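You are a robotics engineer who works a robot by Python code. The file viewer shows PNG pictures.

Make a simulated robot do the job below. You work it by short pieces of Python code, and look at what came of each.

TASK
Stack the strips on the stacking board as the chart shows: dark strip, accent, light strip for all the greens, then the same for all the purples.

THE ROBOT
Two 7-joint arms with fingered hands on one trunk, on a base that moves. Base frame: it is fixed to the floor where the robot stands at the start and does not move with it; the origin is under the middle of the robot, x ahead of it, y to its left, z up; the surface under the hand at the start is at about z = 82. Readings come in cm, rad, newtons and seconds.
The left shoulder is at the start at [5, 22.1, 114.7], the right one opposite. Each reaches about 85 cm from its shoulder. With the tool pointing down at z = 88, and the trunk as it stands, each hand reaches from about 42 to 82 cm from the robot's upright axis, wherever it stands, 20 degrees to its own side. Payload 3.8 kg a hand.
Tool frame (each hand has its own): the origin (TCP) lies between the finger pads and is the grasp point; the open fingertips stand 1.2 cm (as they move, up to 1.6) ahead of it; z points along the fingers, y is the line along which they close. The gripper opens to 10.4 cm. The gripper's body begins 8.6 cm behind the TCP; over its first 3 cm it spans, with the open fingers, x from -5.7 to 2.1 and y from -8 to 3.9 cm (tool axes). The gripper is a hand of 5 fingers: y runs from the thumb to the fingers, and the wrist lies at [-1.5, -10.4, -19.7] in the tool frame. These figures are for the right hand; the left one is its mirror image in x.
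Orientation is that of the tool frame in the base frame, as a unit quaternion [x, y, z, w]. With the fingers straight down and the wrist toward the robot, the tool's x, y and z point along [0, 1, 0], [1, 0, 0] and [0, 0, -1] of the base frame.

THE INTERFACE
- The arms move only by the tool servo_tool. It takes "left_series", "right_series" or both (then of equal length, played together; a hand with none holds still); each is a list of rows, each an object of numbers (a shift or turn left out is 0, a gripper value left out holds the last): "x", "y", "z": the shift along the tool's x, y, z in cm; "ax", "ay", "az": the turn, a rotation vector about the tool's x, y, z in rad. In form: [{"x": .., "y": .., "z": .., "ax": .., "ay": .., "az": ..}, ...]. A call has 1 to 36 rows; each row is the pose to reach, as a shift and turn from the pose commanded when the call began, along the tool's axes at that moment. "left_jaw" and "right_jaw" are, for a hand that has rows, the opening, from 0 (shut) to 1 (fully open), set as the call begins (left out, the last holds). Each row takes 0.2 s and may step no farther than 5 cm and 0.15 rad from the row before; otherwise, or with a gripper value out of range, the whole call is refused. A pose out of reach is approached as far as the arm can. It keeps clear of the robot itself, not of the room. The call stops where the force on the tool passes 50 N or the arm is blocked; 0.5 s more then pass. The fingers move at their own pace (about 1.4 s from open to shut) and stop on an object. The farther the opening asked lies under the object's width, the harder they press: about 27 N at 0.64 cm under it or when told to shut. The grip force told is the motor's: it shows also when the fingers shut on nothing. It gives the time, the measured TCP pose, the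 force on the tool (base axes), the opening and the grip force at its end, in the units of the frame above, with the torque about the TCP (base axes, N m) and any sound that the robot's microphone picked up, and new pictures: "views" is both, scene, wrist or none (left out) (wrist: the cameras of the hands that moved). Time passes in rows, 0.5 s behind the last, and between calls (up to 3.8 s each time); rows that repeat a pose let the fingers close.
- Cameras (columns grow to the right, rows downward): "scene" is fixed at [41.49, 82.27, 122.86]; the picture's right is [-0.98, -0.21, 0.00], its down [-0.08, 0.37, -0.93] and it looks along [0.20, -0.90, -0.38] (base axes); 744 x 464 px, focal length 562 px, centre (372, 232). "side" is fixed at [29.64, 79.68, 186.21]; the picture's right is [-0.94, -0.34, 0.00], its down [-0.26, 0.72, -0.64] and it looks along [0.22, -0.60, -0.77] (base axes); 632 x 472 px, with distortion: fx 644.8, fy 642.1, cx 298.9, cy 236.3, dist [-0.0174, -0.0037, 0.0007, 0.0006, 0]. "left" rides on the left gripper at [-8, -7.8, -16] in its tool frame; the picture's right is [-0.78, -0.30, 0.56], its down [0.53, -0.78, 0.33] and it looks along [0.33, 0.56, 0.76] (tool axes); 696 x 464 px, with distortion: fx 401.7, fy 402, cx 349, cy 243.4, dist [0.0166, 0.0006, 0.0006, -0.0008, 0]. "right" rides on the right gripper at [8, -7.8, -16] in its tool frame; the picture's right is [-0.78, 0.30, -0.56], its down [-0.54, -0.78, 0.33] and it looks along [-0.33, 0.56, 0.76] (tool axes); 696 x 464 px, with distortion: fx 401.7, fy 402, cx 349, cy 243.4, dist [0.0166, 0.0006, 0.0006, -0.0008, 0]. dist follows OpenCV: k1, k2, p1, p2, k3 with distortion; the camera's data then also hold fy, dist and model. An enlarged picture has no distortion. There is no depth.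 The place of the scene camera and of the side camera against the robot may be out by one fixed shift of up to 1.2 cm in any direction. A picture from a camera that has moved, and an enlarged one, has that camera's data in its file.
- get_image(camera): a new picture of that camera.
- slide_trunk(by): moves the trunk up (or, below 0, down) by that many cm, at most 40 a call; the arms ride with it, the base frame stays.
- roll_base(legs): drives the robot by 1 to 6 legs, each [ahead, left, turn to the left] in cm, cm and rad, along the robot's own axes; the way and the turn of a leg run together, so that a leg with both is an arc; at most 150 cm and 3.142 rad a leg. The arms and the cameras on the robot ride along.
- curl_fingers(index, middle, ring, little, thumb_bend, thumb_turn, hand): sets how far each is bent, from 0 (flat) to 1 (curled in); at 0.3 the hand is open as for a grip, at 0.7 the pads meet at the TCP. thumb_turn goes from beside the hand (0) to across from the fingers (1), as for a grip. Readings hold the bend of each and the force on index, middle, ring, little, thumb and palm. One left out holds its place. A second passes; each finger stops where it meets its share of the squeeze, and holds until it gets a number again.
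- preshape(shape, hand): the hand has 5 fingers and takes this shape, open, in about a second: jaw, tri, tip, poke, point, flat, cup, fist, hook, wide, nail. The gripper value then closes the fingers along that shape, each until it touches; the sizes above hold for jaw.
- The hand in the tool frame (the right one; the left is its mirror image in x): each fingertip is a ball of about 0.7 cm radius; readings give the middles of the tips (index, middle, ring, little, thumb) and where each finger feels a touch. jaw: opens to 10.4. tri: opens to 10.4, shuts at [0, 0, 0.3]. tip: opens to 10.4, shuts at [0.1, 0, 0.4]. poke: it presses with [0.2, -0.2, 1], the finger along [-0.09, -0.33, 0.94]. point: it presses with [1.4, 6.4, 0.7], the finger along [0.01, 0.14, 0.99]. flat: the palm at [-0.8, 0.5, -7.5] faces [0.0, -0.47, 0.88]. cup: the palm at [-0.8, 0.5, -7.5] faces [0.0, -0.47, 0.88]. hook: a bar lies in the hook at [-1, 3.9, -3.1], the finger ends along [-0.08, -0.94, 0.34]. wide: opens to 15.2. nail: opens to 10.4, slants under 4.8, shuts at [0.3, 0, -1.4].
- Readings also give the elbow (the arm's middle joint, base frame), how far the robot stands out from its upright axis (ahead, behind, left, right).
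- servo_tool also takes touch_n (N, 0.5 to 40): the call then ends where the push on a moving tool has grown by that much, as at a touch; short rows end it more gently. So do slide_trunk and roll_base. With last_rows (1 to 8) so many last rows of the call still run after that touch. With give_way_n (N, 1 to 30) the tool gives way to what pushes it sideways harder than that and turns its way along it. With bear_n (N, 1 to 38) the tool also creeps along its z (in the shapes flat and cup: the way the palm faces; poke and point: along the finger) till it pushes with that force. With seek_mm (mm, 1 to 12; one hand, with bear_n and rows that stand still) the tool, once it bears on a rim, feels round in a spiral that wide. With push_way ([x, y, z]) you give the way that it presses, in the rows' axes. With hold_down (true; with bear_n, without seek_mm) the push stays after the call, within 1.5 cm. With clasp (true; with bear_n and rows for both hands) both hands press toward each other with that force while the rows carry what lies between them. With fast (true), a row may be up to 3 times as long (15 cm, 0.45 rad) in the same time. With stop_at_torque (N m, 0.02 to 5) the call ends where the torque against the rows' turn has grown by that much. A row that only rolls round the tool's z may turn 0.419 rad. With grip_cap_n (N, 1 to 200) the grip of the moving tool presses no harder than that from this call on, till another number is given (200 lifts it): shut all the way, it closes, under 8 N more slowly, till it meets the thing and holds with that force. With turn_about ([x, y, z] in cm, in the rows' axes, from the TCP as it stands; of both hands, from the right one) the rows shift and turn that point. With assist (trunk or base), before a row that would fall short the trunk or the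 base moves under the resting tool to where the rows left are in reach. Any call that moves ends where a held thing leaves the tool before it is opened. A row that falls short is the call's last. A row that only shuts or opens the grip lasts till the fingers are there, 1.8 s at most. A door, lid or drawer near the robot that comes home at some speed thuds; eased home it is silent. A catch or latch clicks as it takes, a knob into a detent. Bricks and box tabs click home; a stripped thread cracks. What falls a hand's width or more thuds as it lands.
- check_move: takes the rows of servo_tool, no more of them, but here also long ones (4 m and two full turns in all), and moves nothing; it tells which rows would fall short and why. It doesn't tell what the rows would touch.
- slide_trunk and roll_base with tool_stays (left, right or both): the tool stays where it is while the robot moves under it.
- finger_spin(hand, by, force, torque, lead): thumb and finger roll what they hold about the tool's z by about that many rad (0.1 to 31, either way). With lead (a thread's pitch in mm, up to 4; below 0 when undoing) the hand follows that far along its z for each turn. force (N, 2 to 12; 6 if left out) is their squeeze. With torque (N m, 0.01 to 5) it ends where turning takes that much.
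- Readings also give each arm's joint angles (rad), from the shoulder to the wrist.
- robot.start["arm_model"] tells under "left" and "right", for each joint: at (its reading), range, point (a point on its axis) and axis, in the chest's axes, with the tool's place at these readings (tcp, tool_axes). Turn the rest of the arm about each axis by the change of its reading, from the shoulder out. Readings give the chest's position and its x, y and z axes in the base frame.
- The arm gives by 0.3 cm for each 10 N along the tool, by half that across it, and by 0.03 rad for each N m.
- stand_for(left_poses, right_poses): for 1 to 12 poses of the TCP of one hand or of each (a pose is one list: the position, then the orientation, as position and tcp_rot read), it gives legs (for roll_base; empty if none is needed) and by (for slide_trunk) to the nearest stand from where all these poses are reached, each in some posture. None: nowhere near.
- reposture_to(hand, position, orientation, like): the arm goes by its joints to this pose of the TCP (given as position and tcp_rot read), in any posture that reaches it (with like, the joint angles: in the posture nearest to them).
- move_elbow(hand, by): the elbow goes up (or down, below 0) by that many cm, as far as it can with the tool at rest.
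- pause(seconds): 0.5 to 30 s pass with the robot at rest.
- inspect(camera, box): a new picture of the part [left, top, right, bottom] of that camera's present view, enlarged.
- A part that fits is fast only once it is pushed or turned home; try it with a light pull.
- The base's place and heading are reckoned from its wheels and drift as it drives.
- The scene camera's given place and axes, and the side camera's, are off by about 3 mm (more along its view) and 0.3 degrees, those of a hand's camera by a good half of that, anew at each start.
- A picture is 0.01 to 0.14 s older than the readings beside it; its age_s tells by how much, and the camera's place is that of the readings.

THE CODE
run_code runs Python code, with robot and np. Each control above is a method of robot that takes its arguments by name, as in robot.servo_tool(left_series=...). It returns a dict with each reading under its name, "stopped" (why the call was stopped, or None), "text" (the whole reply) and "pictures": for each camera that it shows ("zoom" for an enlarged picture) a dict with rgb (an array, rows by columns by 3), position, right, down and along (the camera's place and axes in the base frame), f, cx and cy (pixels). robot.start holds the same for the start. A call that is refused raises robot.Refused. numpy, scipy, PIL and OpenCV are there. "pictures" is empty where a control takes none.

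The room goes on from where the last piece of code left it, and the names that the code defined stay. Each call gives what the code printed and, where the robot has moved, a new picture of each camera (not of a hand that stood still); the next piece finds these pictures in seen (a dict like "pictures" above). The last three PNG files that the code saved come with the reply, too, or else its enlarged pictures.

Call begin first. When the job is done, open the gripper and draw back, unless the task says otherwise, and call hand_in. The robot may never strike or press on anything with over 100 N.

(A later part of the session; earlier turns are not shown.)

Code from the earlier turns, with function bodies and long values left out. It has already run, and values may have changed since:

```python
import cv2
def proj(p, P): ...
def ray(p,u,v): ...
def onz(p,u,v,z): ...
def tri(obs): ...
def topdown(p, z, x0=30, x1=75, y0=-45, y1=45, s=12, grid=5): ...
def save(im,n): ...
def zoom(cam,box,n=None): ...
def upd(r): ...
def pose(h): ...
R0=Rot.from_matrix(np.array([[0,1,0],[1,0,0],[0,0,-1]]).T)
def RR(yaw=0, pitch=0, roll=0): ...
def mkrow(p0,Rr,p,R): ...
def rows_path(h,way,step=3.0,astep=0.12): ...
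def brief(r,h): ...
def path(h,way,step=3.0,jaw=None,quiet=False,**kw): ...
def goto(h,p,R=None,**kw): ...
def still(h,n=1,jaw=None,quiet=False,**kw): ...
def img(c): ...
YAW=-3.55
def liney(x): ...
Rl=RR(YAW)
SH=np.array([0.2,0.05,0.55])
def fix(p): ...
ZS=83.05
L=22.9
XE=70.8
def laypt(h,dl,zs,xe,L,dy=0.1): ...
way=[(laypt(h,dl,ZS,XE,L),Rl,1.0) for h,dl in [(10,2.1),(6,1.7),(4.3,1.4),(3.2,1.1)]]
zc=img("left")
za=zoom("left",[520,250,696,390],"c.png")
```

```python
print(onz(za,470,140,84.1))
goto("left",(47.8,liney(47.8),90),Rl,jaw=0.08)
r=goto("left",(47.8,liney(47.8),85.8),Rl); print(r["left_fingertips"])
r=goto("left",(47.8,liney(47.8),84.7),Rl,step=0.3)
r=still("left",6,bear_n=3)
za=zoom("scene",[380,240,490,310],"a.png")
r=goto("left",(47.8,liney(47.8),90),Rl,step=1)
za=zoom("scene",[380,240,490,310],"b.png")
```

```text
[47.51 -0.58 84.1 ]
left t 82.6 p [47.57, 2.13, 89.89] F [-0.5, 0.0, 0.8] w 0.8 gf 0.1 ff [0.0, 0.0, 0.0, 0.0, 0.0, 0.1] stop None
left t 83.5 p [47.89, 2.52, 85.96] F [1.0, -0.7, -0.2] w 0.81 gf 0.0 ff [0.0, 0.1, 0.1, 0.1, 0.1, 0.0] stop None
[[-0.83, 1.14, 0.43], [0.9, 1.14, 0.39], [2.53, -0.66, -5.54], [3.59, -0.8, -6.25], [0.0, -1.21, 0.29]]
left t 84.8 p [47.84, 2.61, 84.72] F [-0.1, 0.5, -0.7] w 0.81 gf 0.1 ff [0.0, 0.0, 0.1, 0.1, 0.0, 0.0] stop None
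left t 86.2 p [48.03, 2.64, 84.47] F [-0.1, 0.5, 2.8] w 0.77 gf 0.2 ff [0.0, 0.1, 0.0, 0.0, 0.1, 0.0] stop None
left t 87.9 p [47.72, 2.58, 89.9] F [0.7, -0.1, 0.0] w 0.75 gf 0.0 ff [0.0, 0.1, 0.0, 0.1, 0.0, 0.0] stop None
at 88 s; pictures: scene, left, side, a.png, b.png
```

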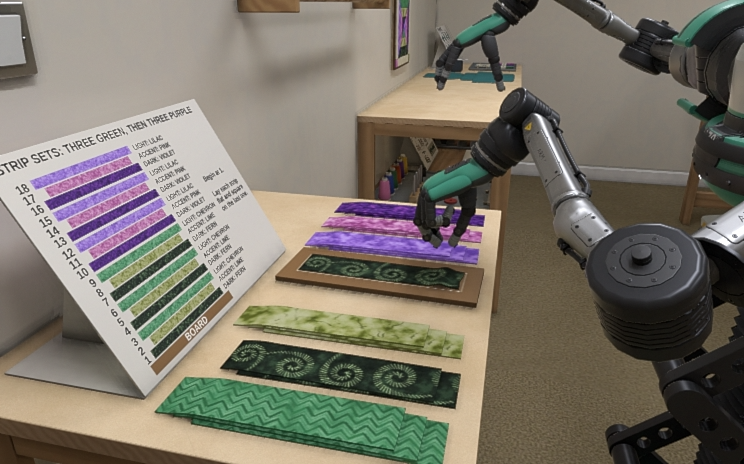

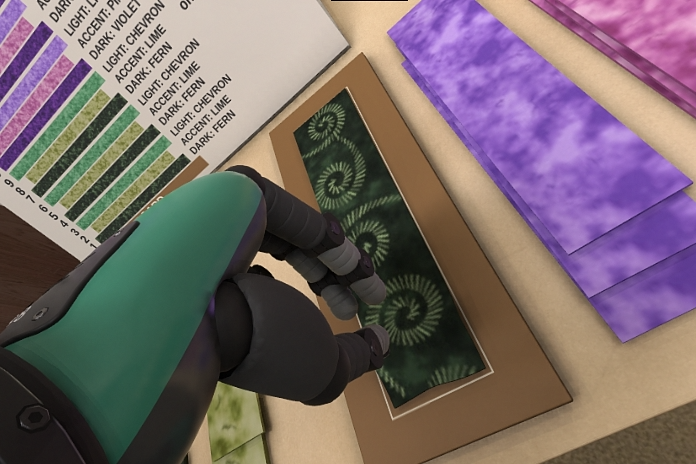

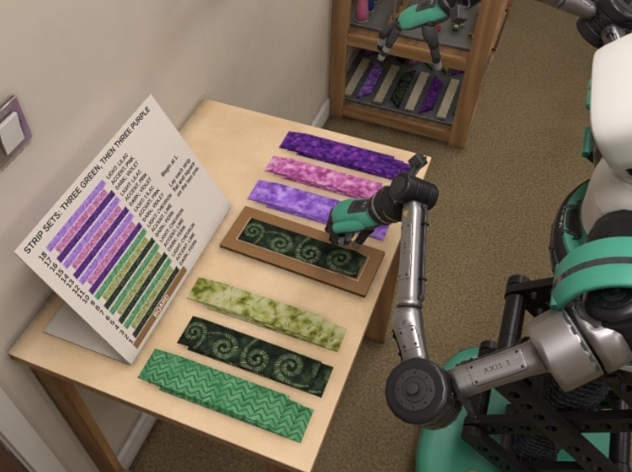

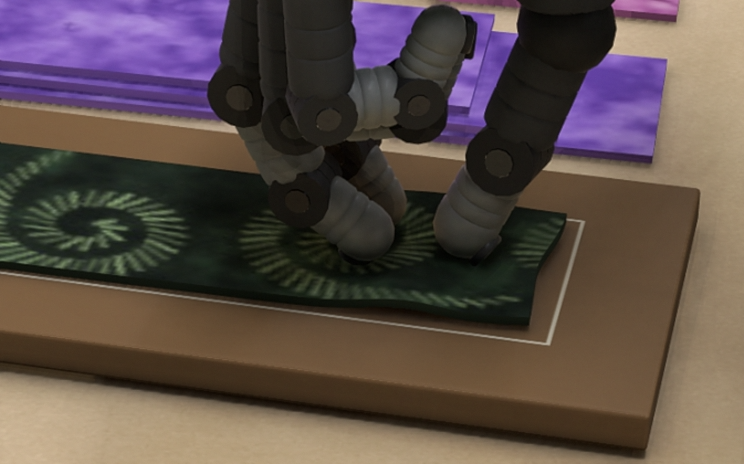

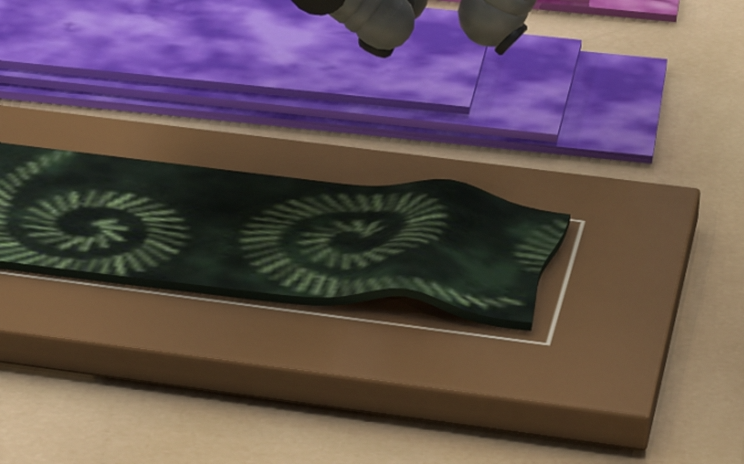

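```python
def press(h,x,y,zc,R,f=3,n=4,up=1.8):
    path(h,[((x,y,zc+up),R,3),((x,y,zc+0.2),R,0.5)],quiet=True)
    r=still(h,n,bear_n=f)
    goto(h,(x,y,zc+up),R,step=1,quiet=True)
    return r
press("left",47.3,liney(47.3)+1.9,84.47,Rl)
press("left",47.3,liney(47.3)-1.9,84.47,Rl)
r=goto("left",(47.8,liney(47.8),92),Rl)
za=zoom("scene",[380,240,490,310],"b.png")
```

```text
left t 90.6 p [47.36, 4.4, 84.34] F [-0.1, 0.1, 3.4] w 0.96 gf 0.0 ff [0.0, 0.0, 0.1, 0.1, 0.0, 0.0] stop None
left t 94.3 p [47.4, 0.68, 84.45] F [-1.0, 0.0, 2.7] w 0.83 gf 0.0 ff [0.0, 0.1, 0.0, 0.0, 0.0, 0.0] stop None
left t 96.1 p [47.86, 2.41, 92.01] F [0.1, 0.3, 0.1] w 0.82 gf 0.0 ff [0.0, 0.1, 0.0, 0.0, 0.0, 0.1] stop None
at 96 s; pictures: scene, left, side, b.png
```

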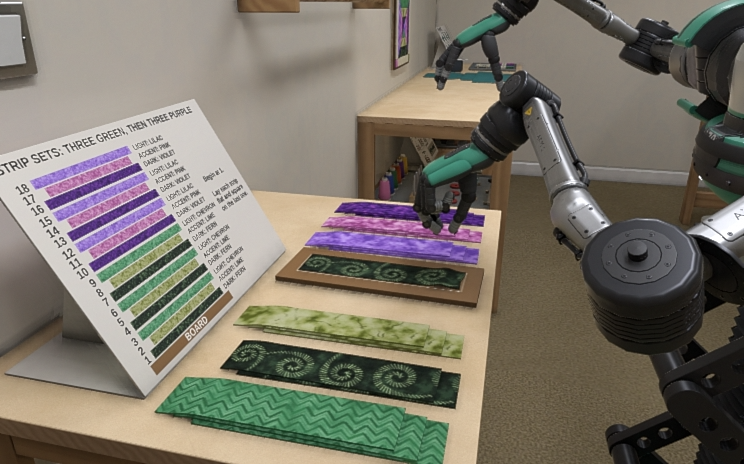

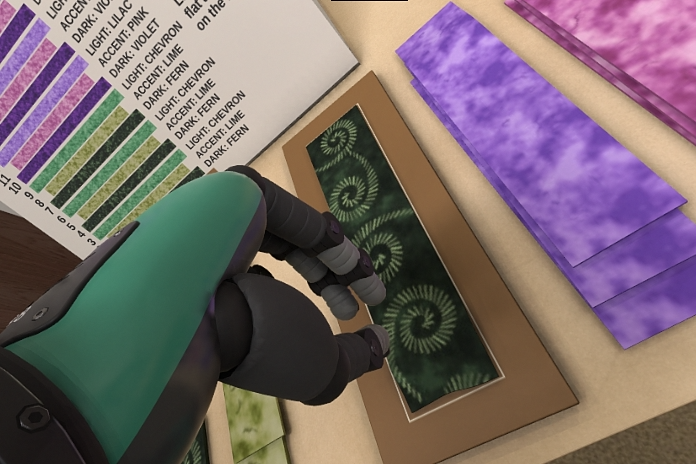

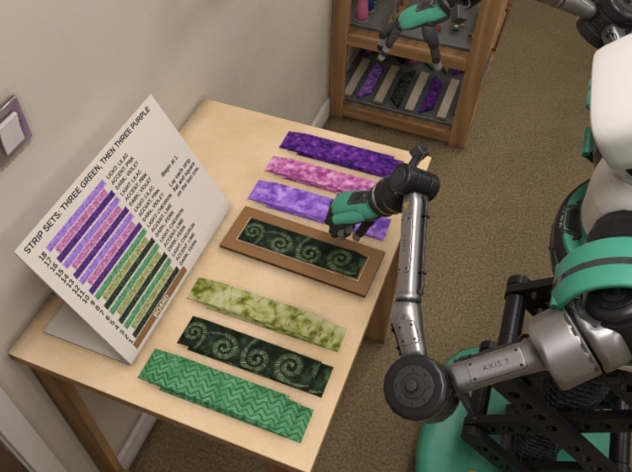

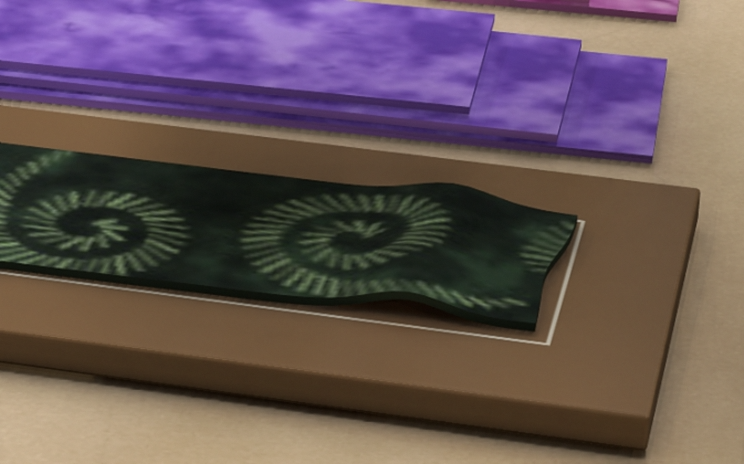

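```python
press("left",46.4,liney(46.4),84.47,Rl,f=5)
r=goto("left",(47.8,liney(47.8),92),Rl)
za=zoom("scene",[380,240,490,310],"b.png")
goto("left",(48,27,103),R0,jaw=0.33)
zc=img("left"); save(topdown(zc,82.75,38,80,5,40,s=20),"a.png")
```

```text
left t 98.7 p [46.32, 2.51, 84.51] F [0.2, 0.7, 6.5] w 0.86 gf 0.1 ff [0.0, 0.1, 0.0, 0.0, 0.0, 0.0] stop None
left t 100.5 p [47.47, 2.41, 92.16] F [1.2, -0.2, 0.3] w 0.87 gf 0.1 ff [0.0, 0.0, 0.0, 0.0, 0.1, 0.1] stop None
left t 102.9 p [48.17, 27.23, 102.71] F [-0.1, -0.4, 0.3] w 3.35 gf 0.1 ff [0.0, 0.0, 0.0, 0.1, 0.0, 0.1] stop None
at 103 s; pictures: scene, left, side, b.png, a.png
```

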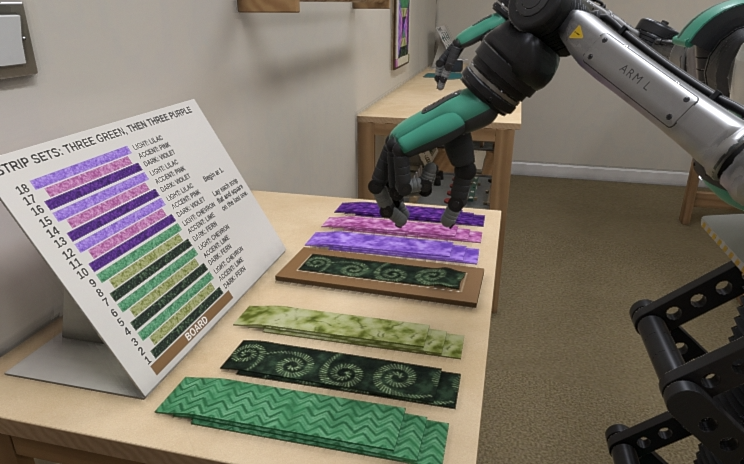

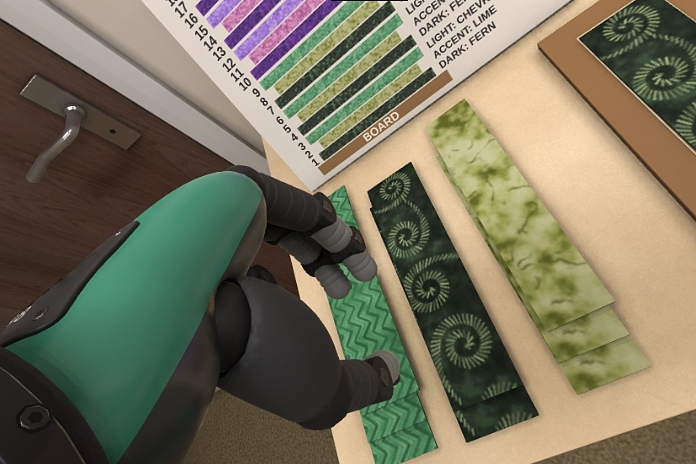

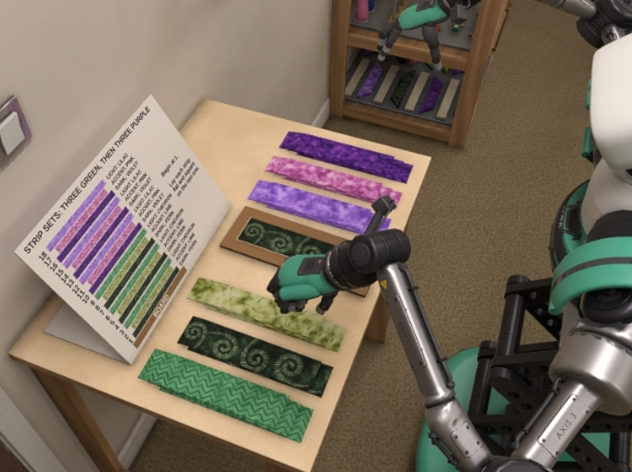

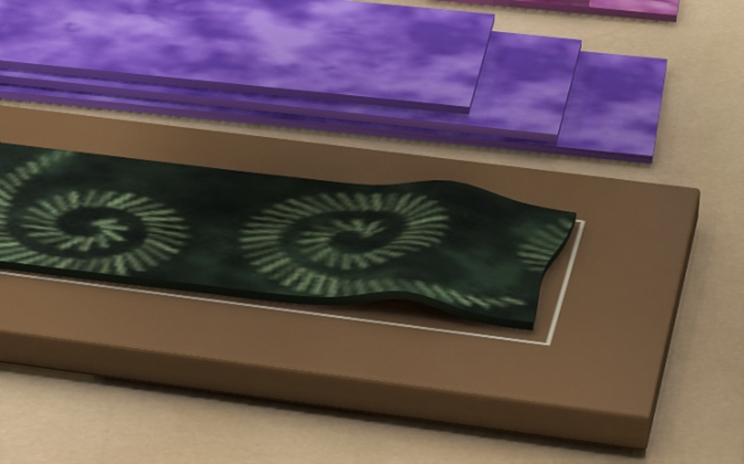

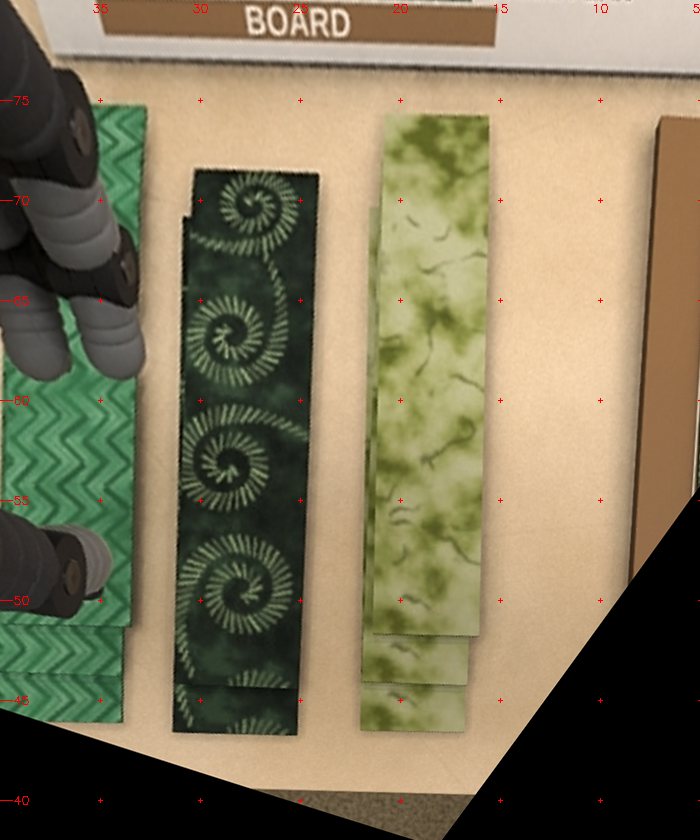

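```python
def settle(h,p,R,tol=0.1,n=2):
    for i in range(n):
        q,_=pose(h)
        if np.linalg.norm(q-np.array(p))<tol: break
        goto(h,p,R,quiet=True)
G={}
def pinch(h,xn,yn,yaw,zc,inset=3.3,cap=4,f=3,jaw=0.33):
    d=np.array([np.cos(np.radians(yaw)),np.sin(np.radians(yaw))])
    c=np.array([xn,yn])+d*inset; R=RR(yaw)
    goto(h,(c[0],c[1],91),R,jaw=jaw,quiet=True)
    path(h,[((c[0],c[1],zc+2),R,2.5),((c[0],c[1],zc+0.8),R,0.5)],quiet=True)
    path(h,[((c[0],c[1],zc+0.3),R,0.25)],quiet=True)
    r=still(h,5,bear_n=f)
    r=still(h,10,jaw=0.0,bear_n=f,grip_cap_n=cap)
    p,_=pose(h)
    G.update(h=h,R=R,yaw=yaw,p=p,d=d,inset=float((p[:2]-[xn,yn])@d),dy=float((p[:2]-[xn,yn])@[-d[1],d[0]]))
    print("inset %.2f dy %.2f"%(G["inset"],G["dy"]), r[h+"_fingertips"])
    r=goto(h,p+[0.5,0,4],R,step=0.6)
    return r
def zoomat(cam,P,w,hh,n=None):
    p=robot.start["pictures"][cam]; u,v=proj(p,np.array(P)-SH)
    return zoom(cam,[max(0,u-w/2),max(0,v-hh/2),min(p["rgb"].shape[1],u+w/2),min(p["rgb"].shape[0],v+hh/2)],n)
pinch("left",48.25,18.72,-1.1,83.87)
zoomat("scene",(55,18.7,86),200,125,"a.png")
```

```text
left t 107.9 p [51.59, 18.62, 83.82] F [0.4, 1.2, 1.5] w 3.35 gf 0.1 ff [0.0, 0.0, 0.1, 0.0, 0.0, 0.0] stop None
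left t 110.4 p [51.6, 18.57, 84.02] F [0.9, -0.3, 3.4] w 0.01 gf 4.3 ff [0.1, 0.0, 0.0, 0.1, 0.0, 0.0] stop None
inset 3.35 dy -0.09 [[-0.93, 0.34, 0.33], [0.82, 0.37, 0.54], [2.5, -0.76, -6.0], [3.58, -0.83, -6.63], [0.13, -1.27, 0.4]]
left t 112.2 p [52.02, 18.69, 87.72] F [0.2, -0.4, -0.3] w 0.01 gf 4.0 ff [0.0, 0.1, 0.0, 0.0, 0.1, 0.0] stop None
at 112 s; pictures: scene, left, side, a.png
```

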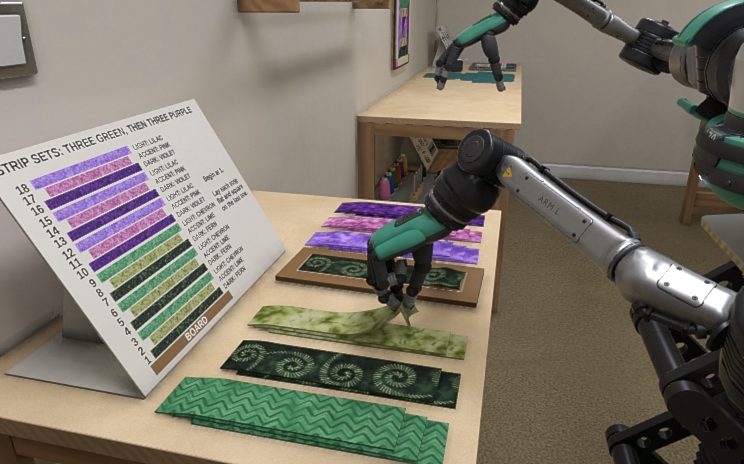

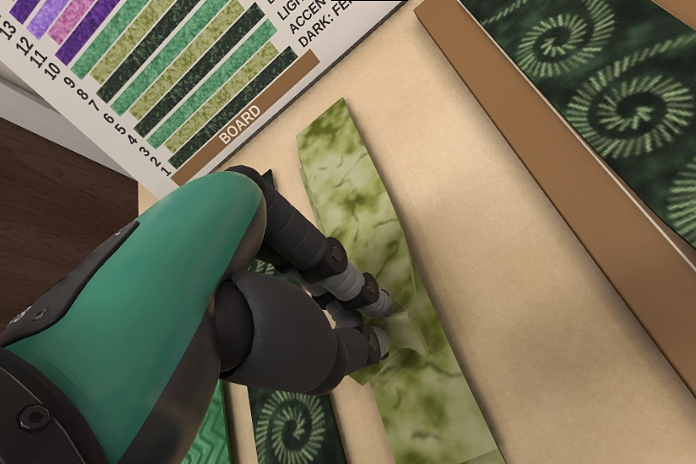

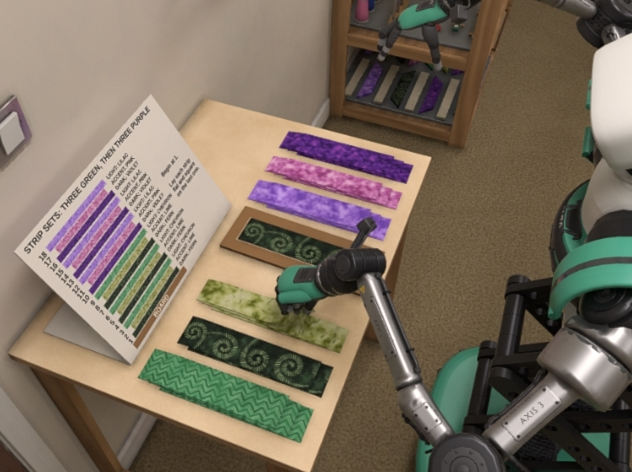

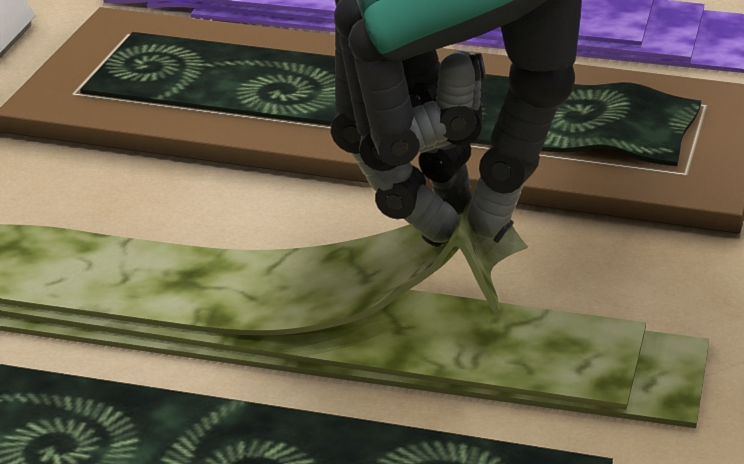

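```python
def peel(zs):
    h=G["h"];p=G["p"];d=np.append(G["d"],0);R=G["R"]
    path(h,[(p+d*3.3+[0,0,11.3],R),(p+d*8.3+[0,0,19.3],R),(p+d*11.3+[0,0,25.3],R)],step=1.3,quiet=True)
    zt=max(zs+26,p[2]+25.3)
    q=p+d*11.3; q[2]=zt+0.5
    r=path(h,[(q,R),((70.3,liney(70.3)+G["dy"],zs+26),Rl)],step=1.5,quiet=True)
    return still(h,8)
def hangviews(zs):
    h=G["h"]
    Z={}
    Z["a"]=fix(zoomat("scene",(69,1,zs+2),130,85,"a.png"))
    Z["b"]=fix(zoomat("side",(69,1,zs+2),110,82,"b.png"))
    Z["c"]=zoom(h,[400,280,580,400] if h=="left" else [116,280,296,400],"c.png")
    return Z
ZS=83.3
peel(ZS); Z=hangviews(ZS)
```

```text
left t 121.8 p [70.16, 1.11, 109.27] F [-0.4, -0.7, 0.1] w 0.01 gf 3.5 ff [0.0, 0.0, 0.1, 0.0, 0.1, 0.0] stop None
at 122 s; pictures: scene, left, side, a.png, b.png, c.png
```

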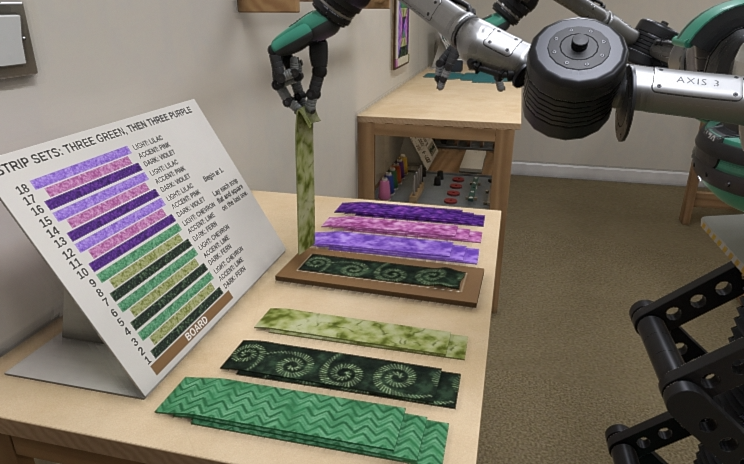

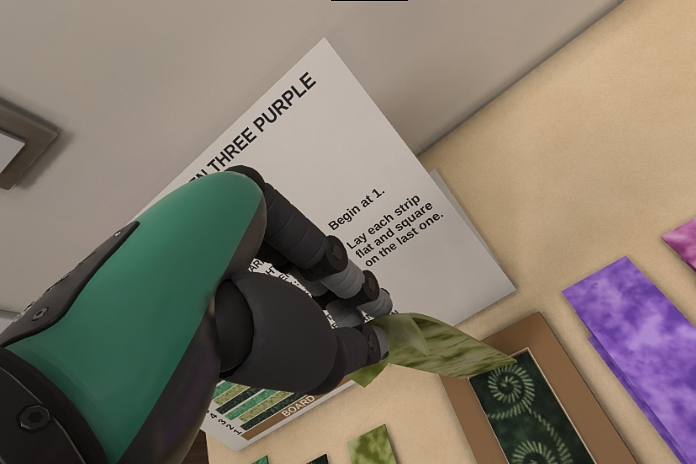

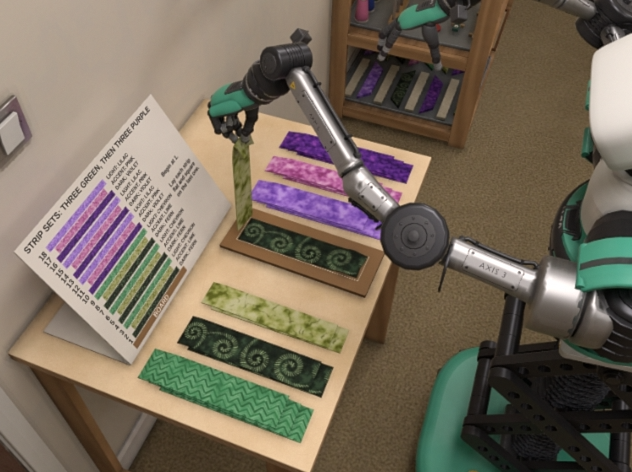

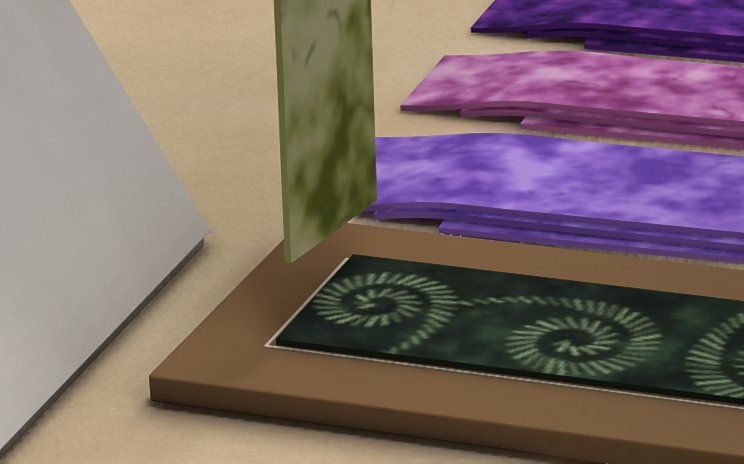

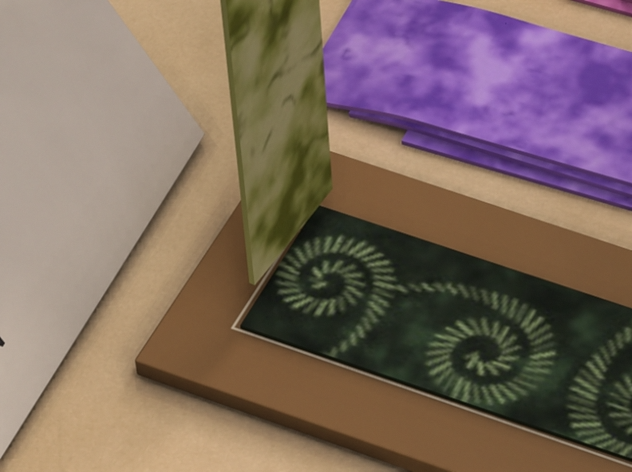

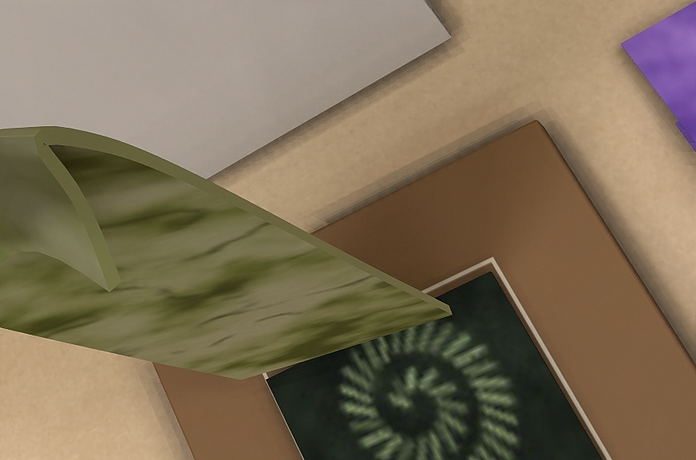

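```python
def corners(l,r_):
    A,ea=tri([(Z[k],*uv) for k,uv in zip("abc",l) if uv]);B,eb=tri([(Z[k],*uv) for k,uv in zip("abc",r_) if uv])
    p,_=pose(G["h"]); m=(A+B)/2
    tw=np.degrees(np.arctan2(-(A[0]-B[0]),A[1]-B[1]))
    print(A,ea);print(B,eb);print("mid-tcp",m-p,"yaw",round(tw,1),"width",np.linalg.norm(A-B).round(2))
    G["off"]=m-p; G["tw"]=tw
corners([(290,263),(254,284),(243,380)],[(377,202),(332,190),(451,316)])
```

```text
[70.55  4.17 85.72] [array([ 2. , -0.9]), array([-7.6, -0.8]), array([7., 7.])]
[69.58 -0.99 85.62] [array([-0.6, -1.6]), array([-4.7,  0.5]), array([7.6, 6.1])]
mid-tcp [ -0.09   0.48 -23.6 ] yaw -10.6 width 5.24
at 122 s; pictures: none, as the robot has not moved
```

```python
print(tri([(Z["a"],277,339),(Z["b"],241,325),(Z["c"],267,380)]))
print(tri([(Z["a"],352,255),(Z["b"],321,207),(Z["c"],492,271)]))
def lay(zs,xe=70.8,dy_end=None,hend=2.9,fy=0.0):
    h=G["h"]; off=G["off"]; L=-off[2]-0.8; G["L"]=L
    dyaw=YAW-G["tw"]
    dy0=-off[1]+fy; dy1=G["dy"] if dy_end is None else dy_end
    prof=[(L+0.6,0.6,0.6),(L-0.2,0,0.5),(L-0.9,1.2,0.5),(L-2.9,2.0,0.8),(16,2.3,1.0)]
    prof2=[(10,2.1,1.0),(6,1.7,1.0),(4.3,1.4,1.0),(hend,0.9+0.3*(hend-2.6),0.7)]
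    def wp(hh,dl,st):
        s=np.clip((L-hh)/(L-hend),0,1)
        q=laypt(hh,dl,zs,xe,L,dy=dy0*(1-s)+dy1*s); q[0]-=off[0]*(1-s)
        return (q,RR(YAW+dyaw*(1-0.5*s)),st)
    goto(h,*wp(L+1.5,1.5,1)[:2],step=0.5,quiet=True); still(h,4,quiet=True)
    path(h,[wp(*a) for a in prof],quiet=True)
    r=path(h,[wp(*a) for a in prof2])
    G["zs"]=zs
def stackviews(zs,h=None):
    h=h or G["h"]
    zoomat("scene",(56,2,zs+1),210,130,"a.png")
    zc=img(h); save(topdown(zc,zs+0.2,40,76,-10,14,s=22),"b.png")
lay(ZS); stackviews(ZS)
```

```text
(array([71.01,  4.3 , 83.26]), [array([ 2.9, -1.3]), array([-2.7,  1.3]), array([ 1.3, -0.2])])
(array([70.65, -2.04, 83.18]), [array([5.2, 0.2]), array([-5.6, -0.5]), array([2.1, 1.4])])
left t 134.0 p [49.9, 2.43, 87.18] F [-1.1, -0.8, -1.1] w 0.01 gf 3.6 ff [0.0, 0.0, 0.0, 0.0, 0.0, 0.1] stop None
at 134 s; pictures: scene, left, side, a.png, b.png
```

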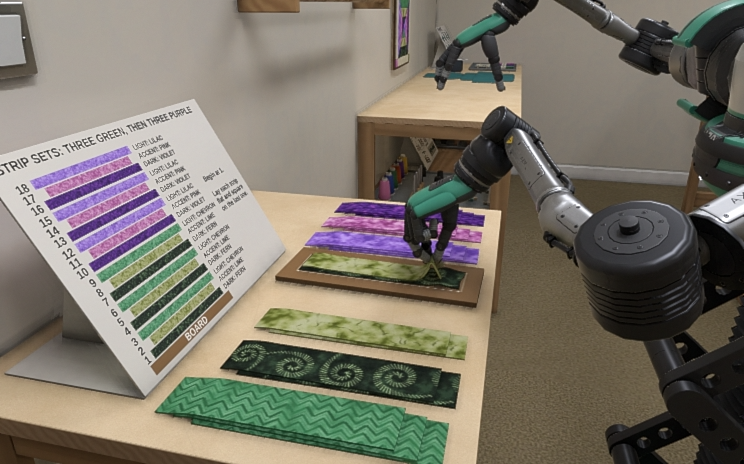

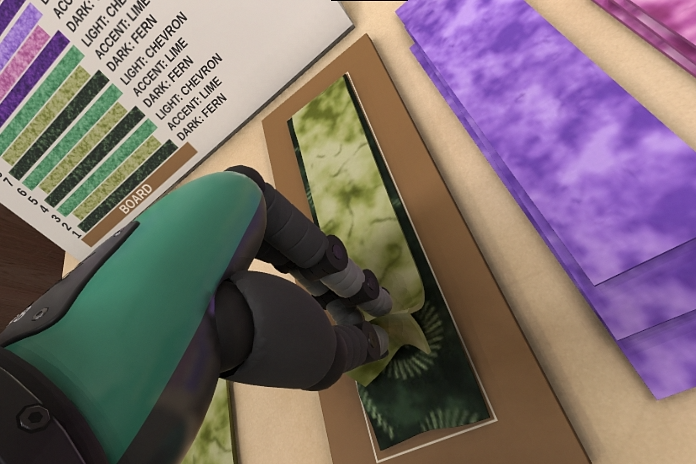

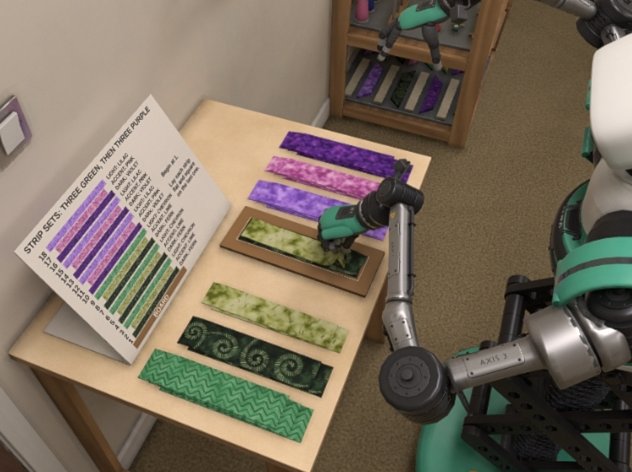

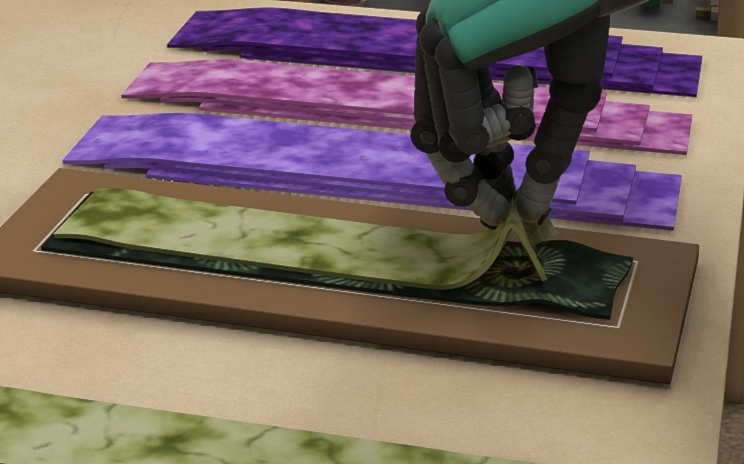

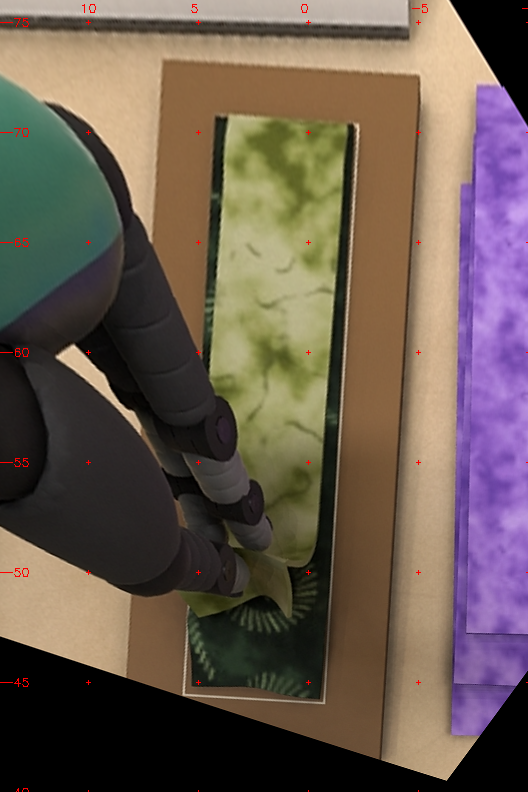

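```python
def release():
    h=G["h"]; p,R=pose(h)
    still(h,5,jaw=0.35,grip_cap_n=20)
    goto(h,p+[0,0,5],R,step=2,quiet=True)
release()
zoomat("scene",(58,2,84),220,130,"a.png")
za=zoom("scene",[380,240,490,310],"b.png")
```

```text
left t 135.9 p [49.91, 2.41, 87.13] F [-0.5, 0.2, 0.7] w 3.69 gf 0.1 ff [0.0, 0.1, 0.1, 0.0, 0.1, 0.0] stop None
at 137 s; pictures: scene, left, side, a.png, b.png
```

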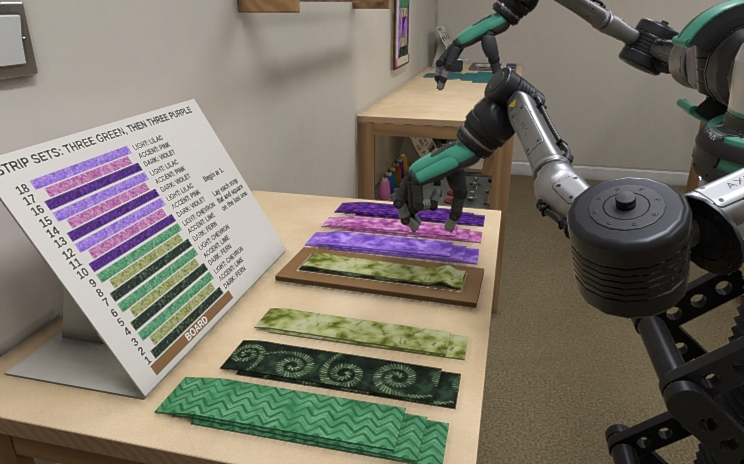

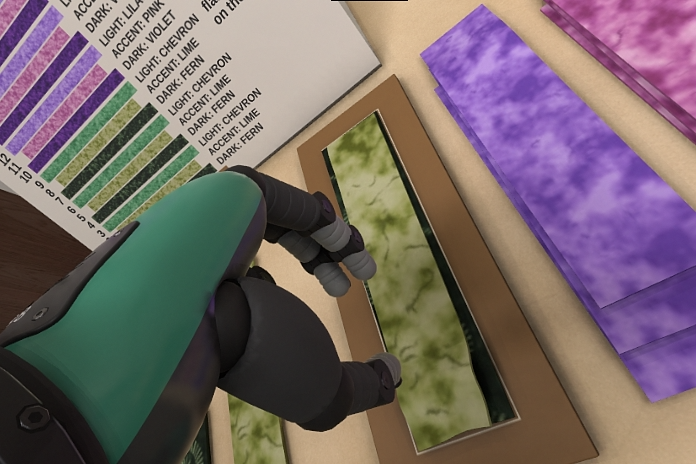

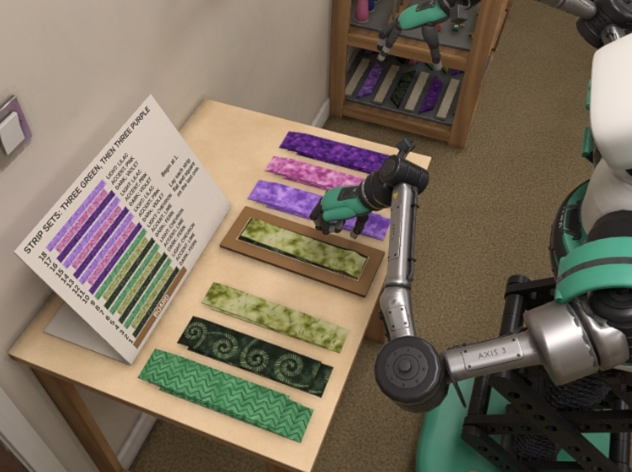

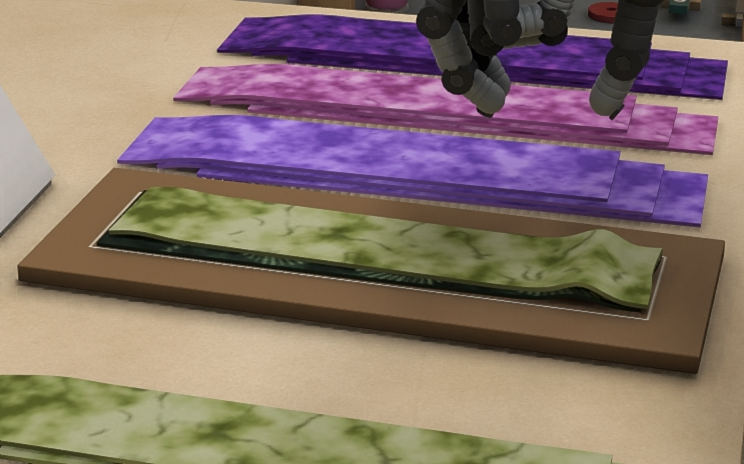

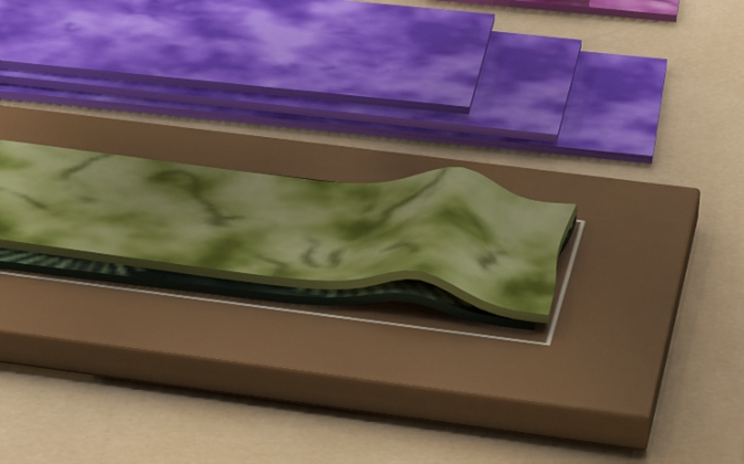

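```python
def pats(h,pts,zs,f=3):
    # zs: top of the stack, the new strip included
    zc=zs+1.17
    x,dy=pts[0]
    goto(h,(x,liney(x)+dy,zc+3),Rl,jaw=0.08,quiet=True)
    for x,dy in pts:
        r=press(h,x,liney(x)+dy,zc,Rl,f=f,n=3,up=2.0)
def survey(h,zs):
    P=(48,12,103+zs-83) if h=="left" else (48,-8.5,103+zs-83)
    goto(h,P,R0,jaw=0.33,quiet=True); still(h,2,quiet=True)
    zc=img(h); im=topdown(zc,zs,40,76,-10,14,s=22)
    d=np.array([np.cos(np.radians(YAW)),np.sin(np.radians(YAW))]); n=np.array([-d[1],d[0]])
    for a in(-13,13):
        for b in(-3.1,3.1):
            q=np.array([57.8,1.86])+a*d+b*n
            cv2.drawMarker(im,(int(round((14-q[1])*22)),int(round((76-q[0])*22))),(0,255,255),cv2.MARKER_TILTED_CROSS,7,1)
    save(im,"b.png")
    zoomat("scene",(58,2,zs),220,130,"a.png")
    return zc
pats("left",[(47.3,-1.2),(47.3,1.7),(68.6,0)],83.55)
zc=survey("left",83.55)
```

```text
left t 140.2 p [47.39, 1.39, 84.61] F [-0.8, 0.6, 2.7] w 0.78 gf 0.1 ff [0.1, 0.0, 0.0, 0.1, 0.1, 0.0] stop None
left t 143.5 p [47.33, 4.28, 84.6] F [-1.0, 0.3, 2.7] w 0.78 gf 0.1 ff [0.0, 0.0, 0.0, 0.0, 0.0, 0.1] stop None
left t 147.9 p [68.72, 1.33, 84.63] F [0.3, 0.0, 2.5] w 0.78 gf 0.1 ff [0.1, 0.1, 0.0, 0.0, 0.1, 0.1] stop None
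at 152 s; pictures: scene, left, side, b.png, a.png
```

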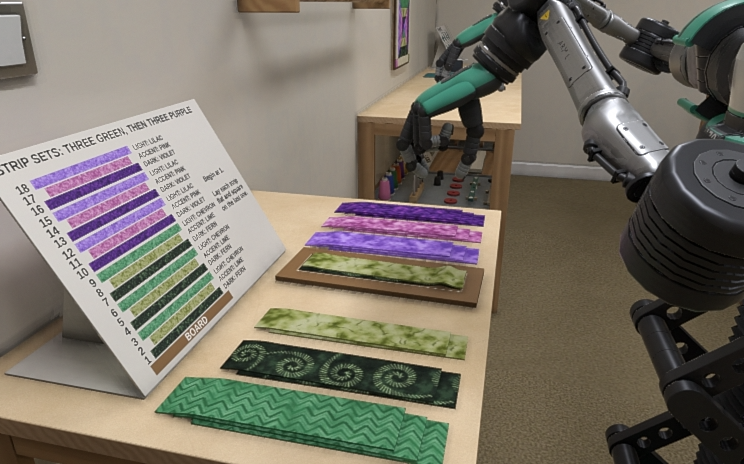

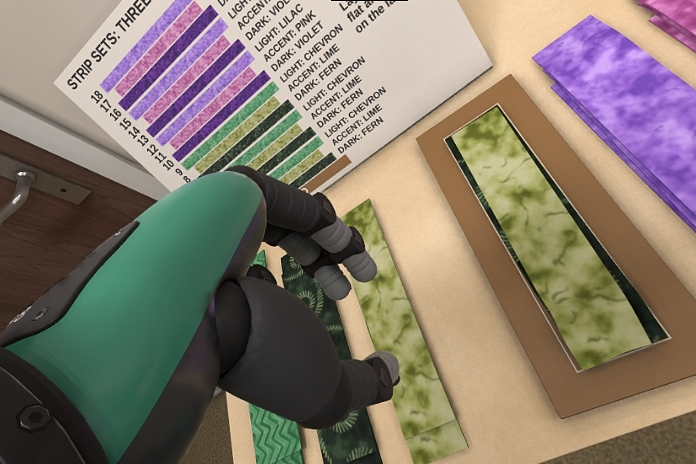

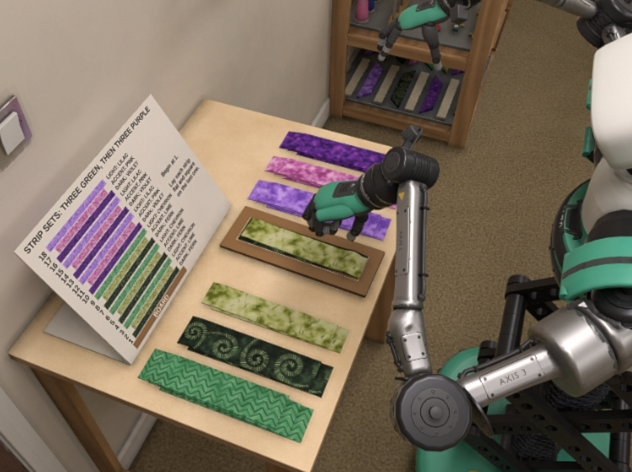

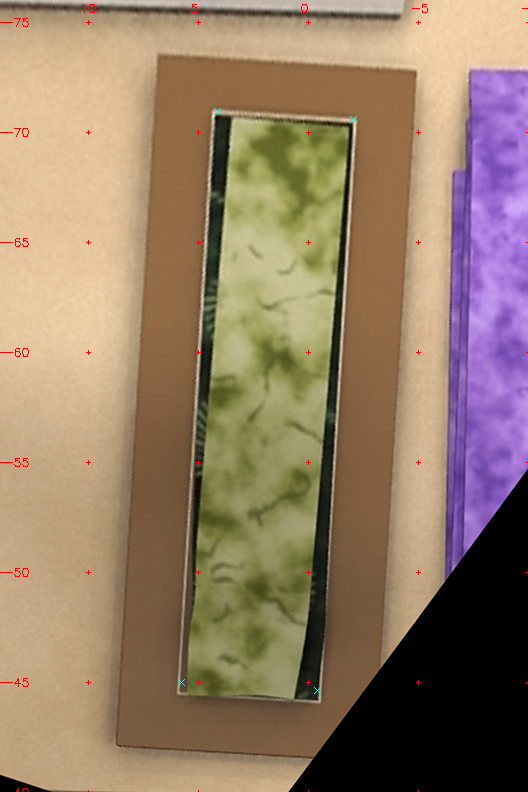

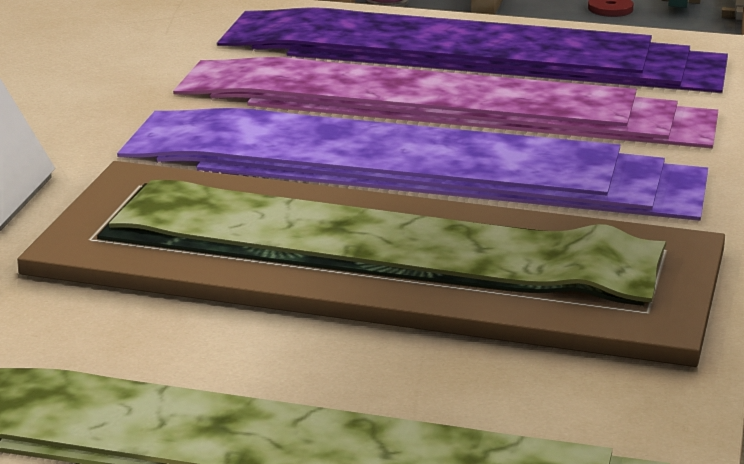

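```python
goto("left",(50,30,98),R0,quiet=True)
pinch("left",48.7,36.8,-1.4,83.87,inset=3.5)
zoomat("scene",(55,36.7,86),240,150,"a.png")
```

```text
left t 159.3 p [52.27, 36.65, 83.88] F [-0.2, 1.4, 2.6] w 3.42 gf 0.0 ff [0.0, 0.0, 0.1, 0.0, 0.0, 0.0] stop None
left t 161.8 p [52.39, 36.62, 84.04] F [0.4, 0.2, 3.0] w 0.01 gf 3.9 ff [0.0, 0.0, 0.1, 0.0, 0.0, 0.0] stop None
inset 3.69 dy -0.09 [[-0.96, 0.41, 0.39], [0.89, 0.69, 0.49], [2.49, -0.78, -6.0], [3.67, -0.75, -6.67], [0.05, -0.98, 0.52]]
left t 164.0 p [52.92, 36.64, 87.8] F [-0.3, -0.2, -0.1] w 0.01 gf 4.1 ff [0.0, 0.0, 0.0, 0.0, 0.1, 0.0] stop None
at 164 s; pictures: scene, left, side, a.png
```

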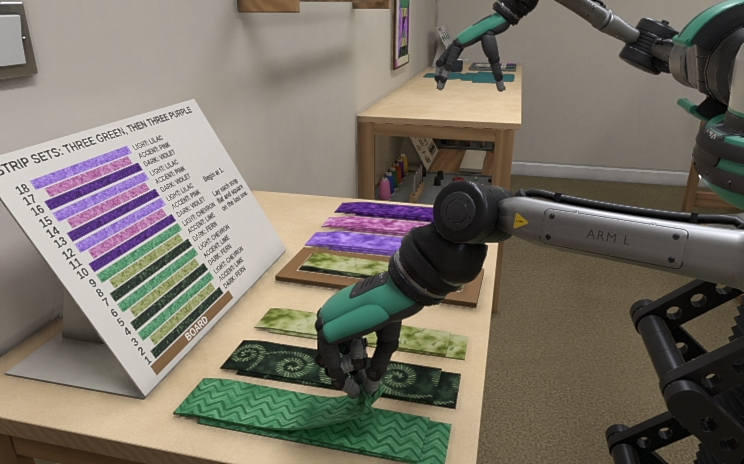

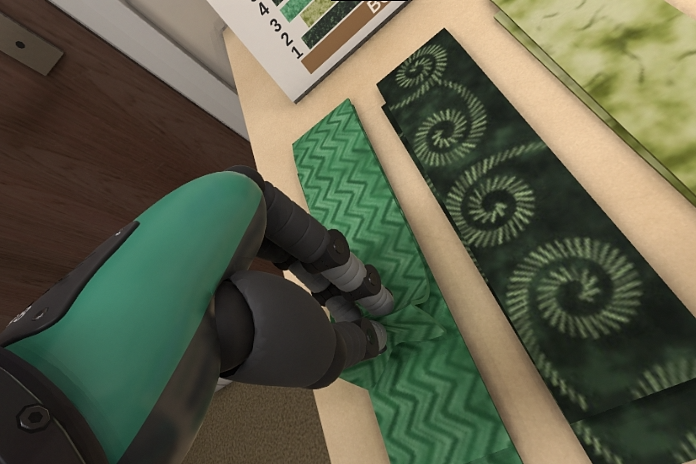

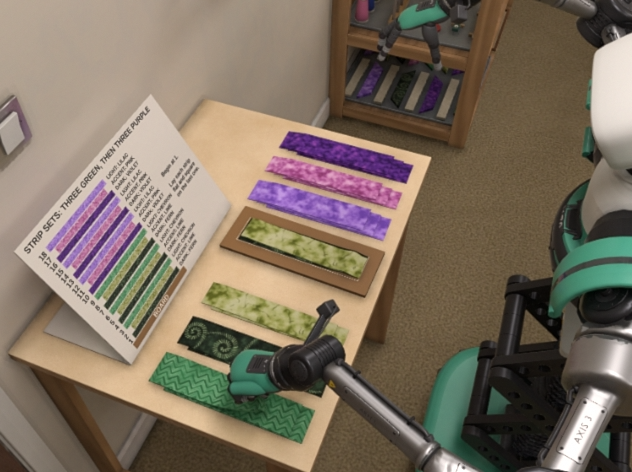

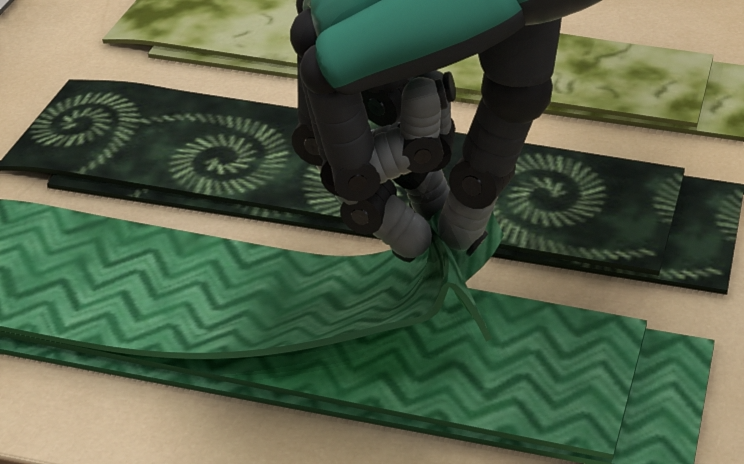

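```python
ZS=83.55
peel(ZS); Z=hangviews(ZS)
```

```text
left t 175.7 p [70.39, 1.01, 109.57] F [0.1, 0.2, -1.1] w 0.01 gf 3.7 ff [0.0, 0.0, 0.1, 0.1, 0.0, 0.0] stop None
at 176 s; pictures: scene, left, side, a.png, b.png, c.png
```

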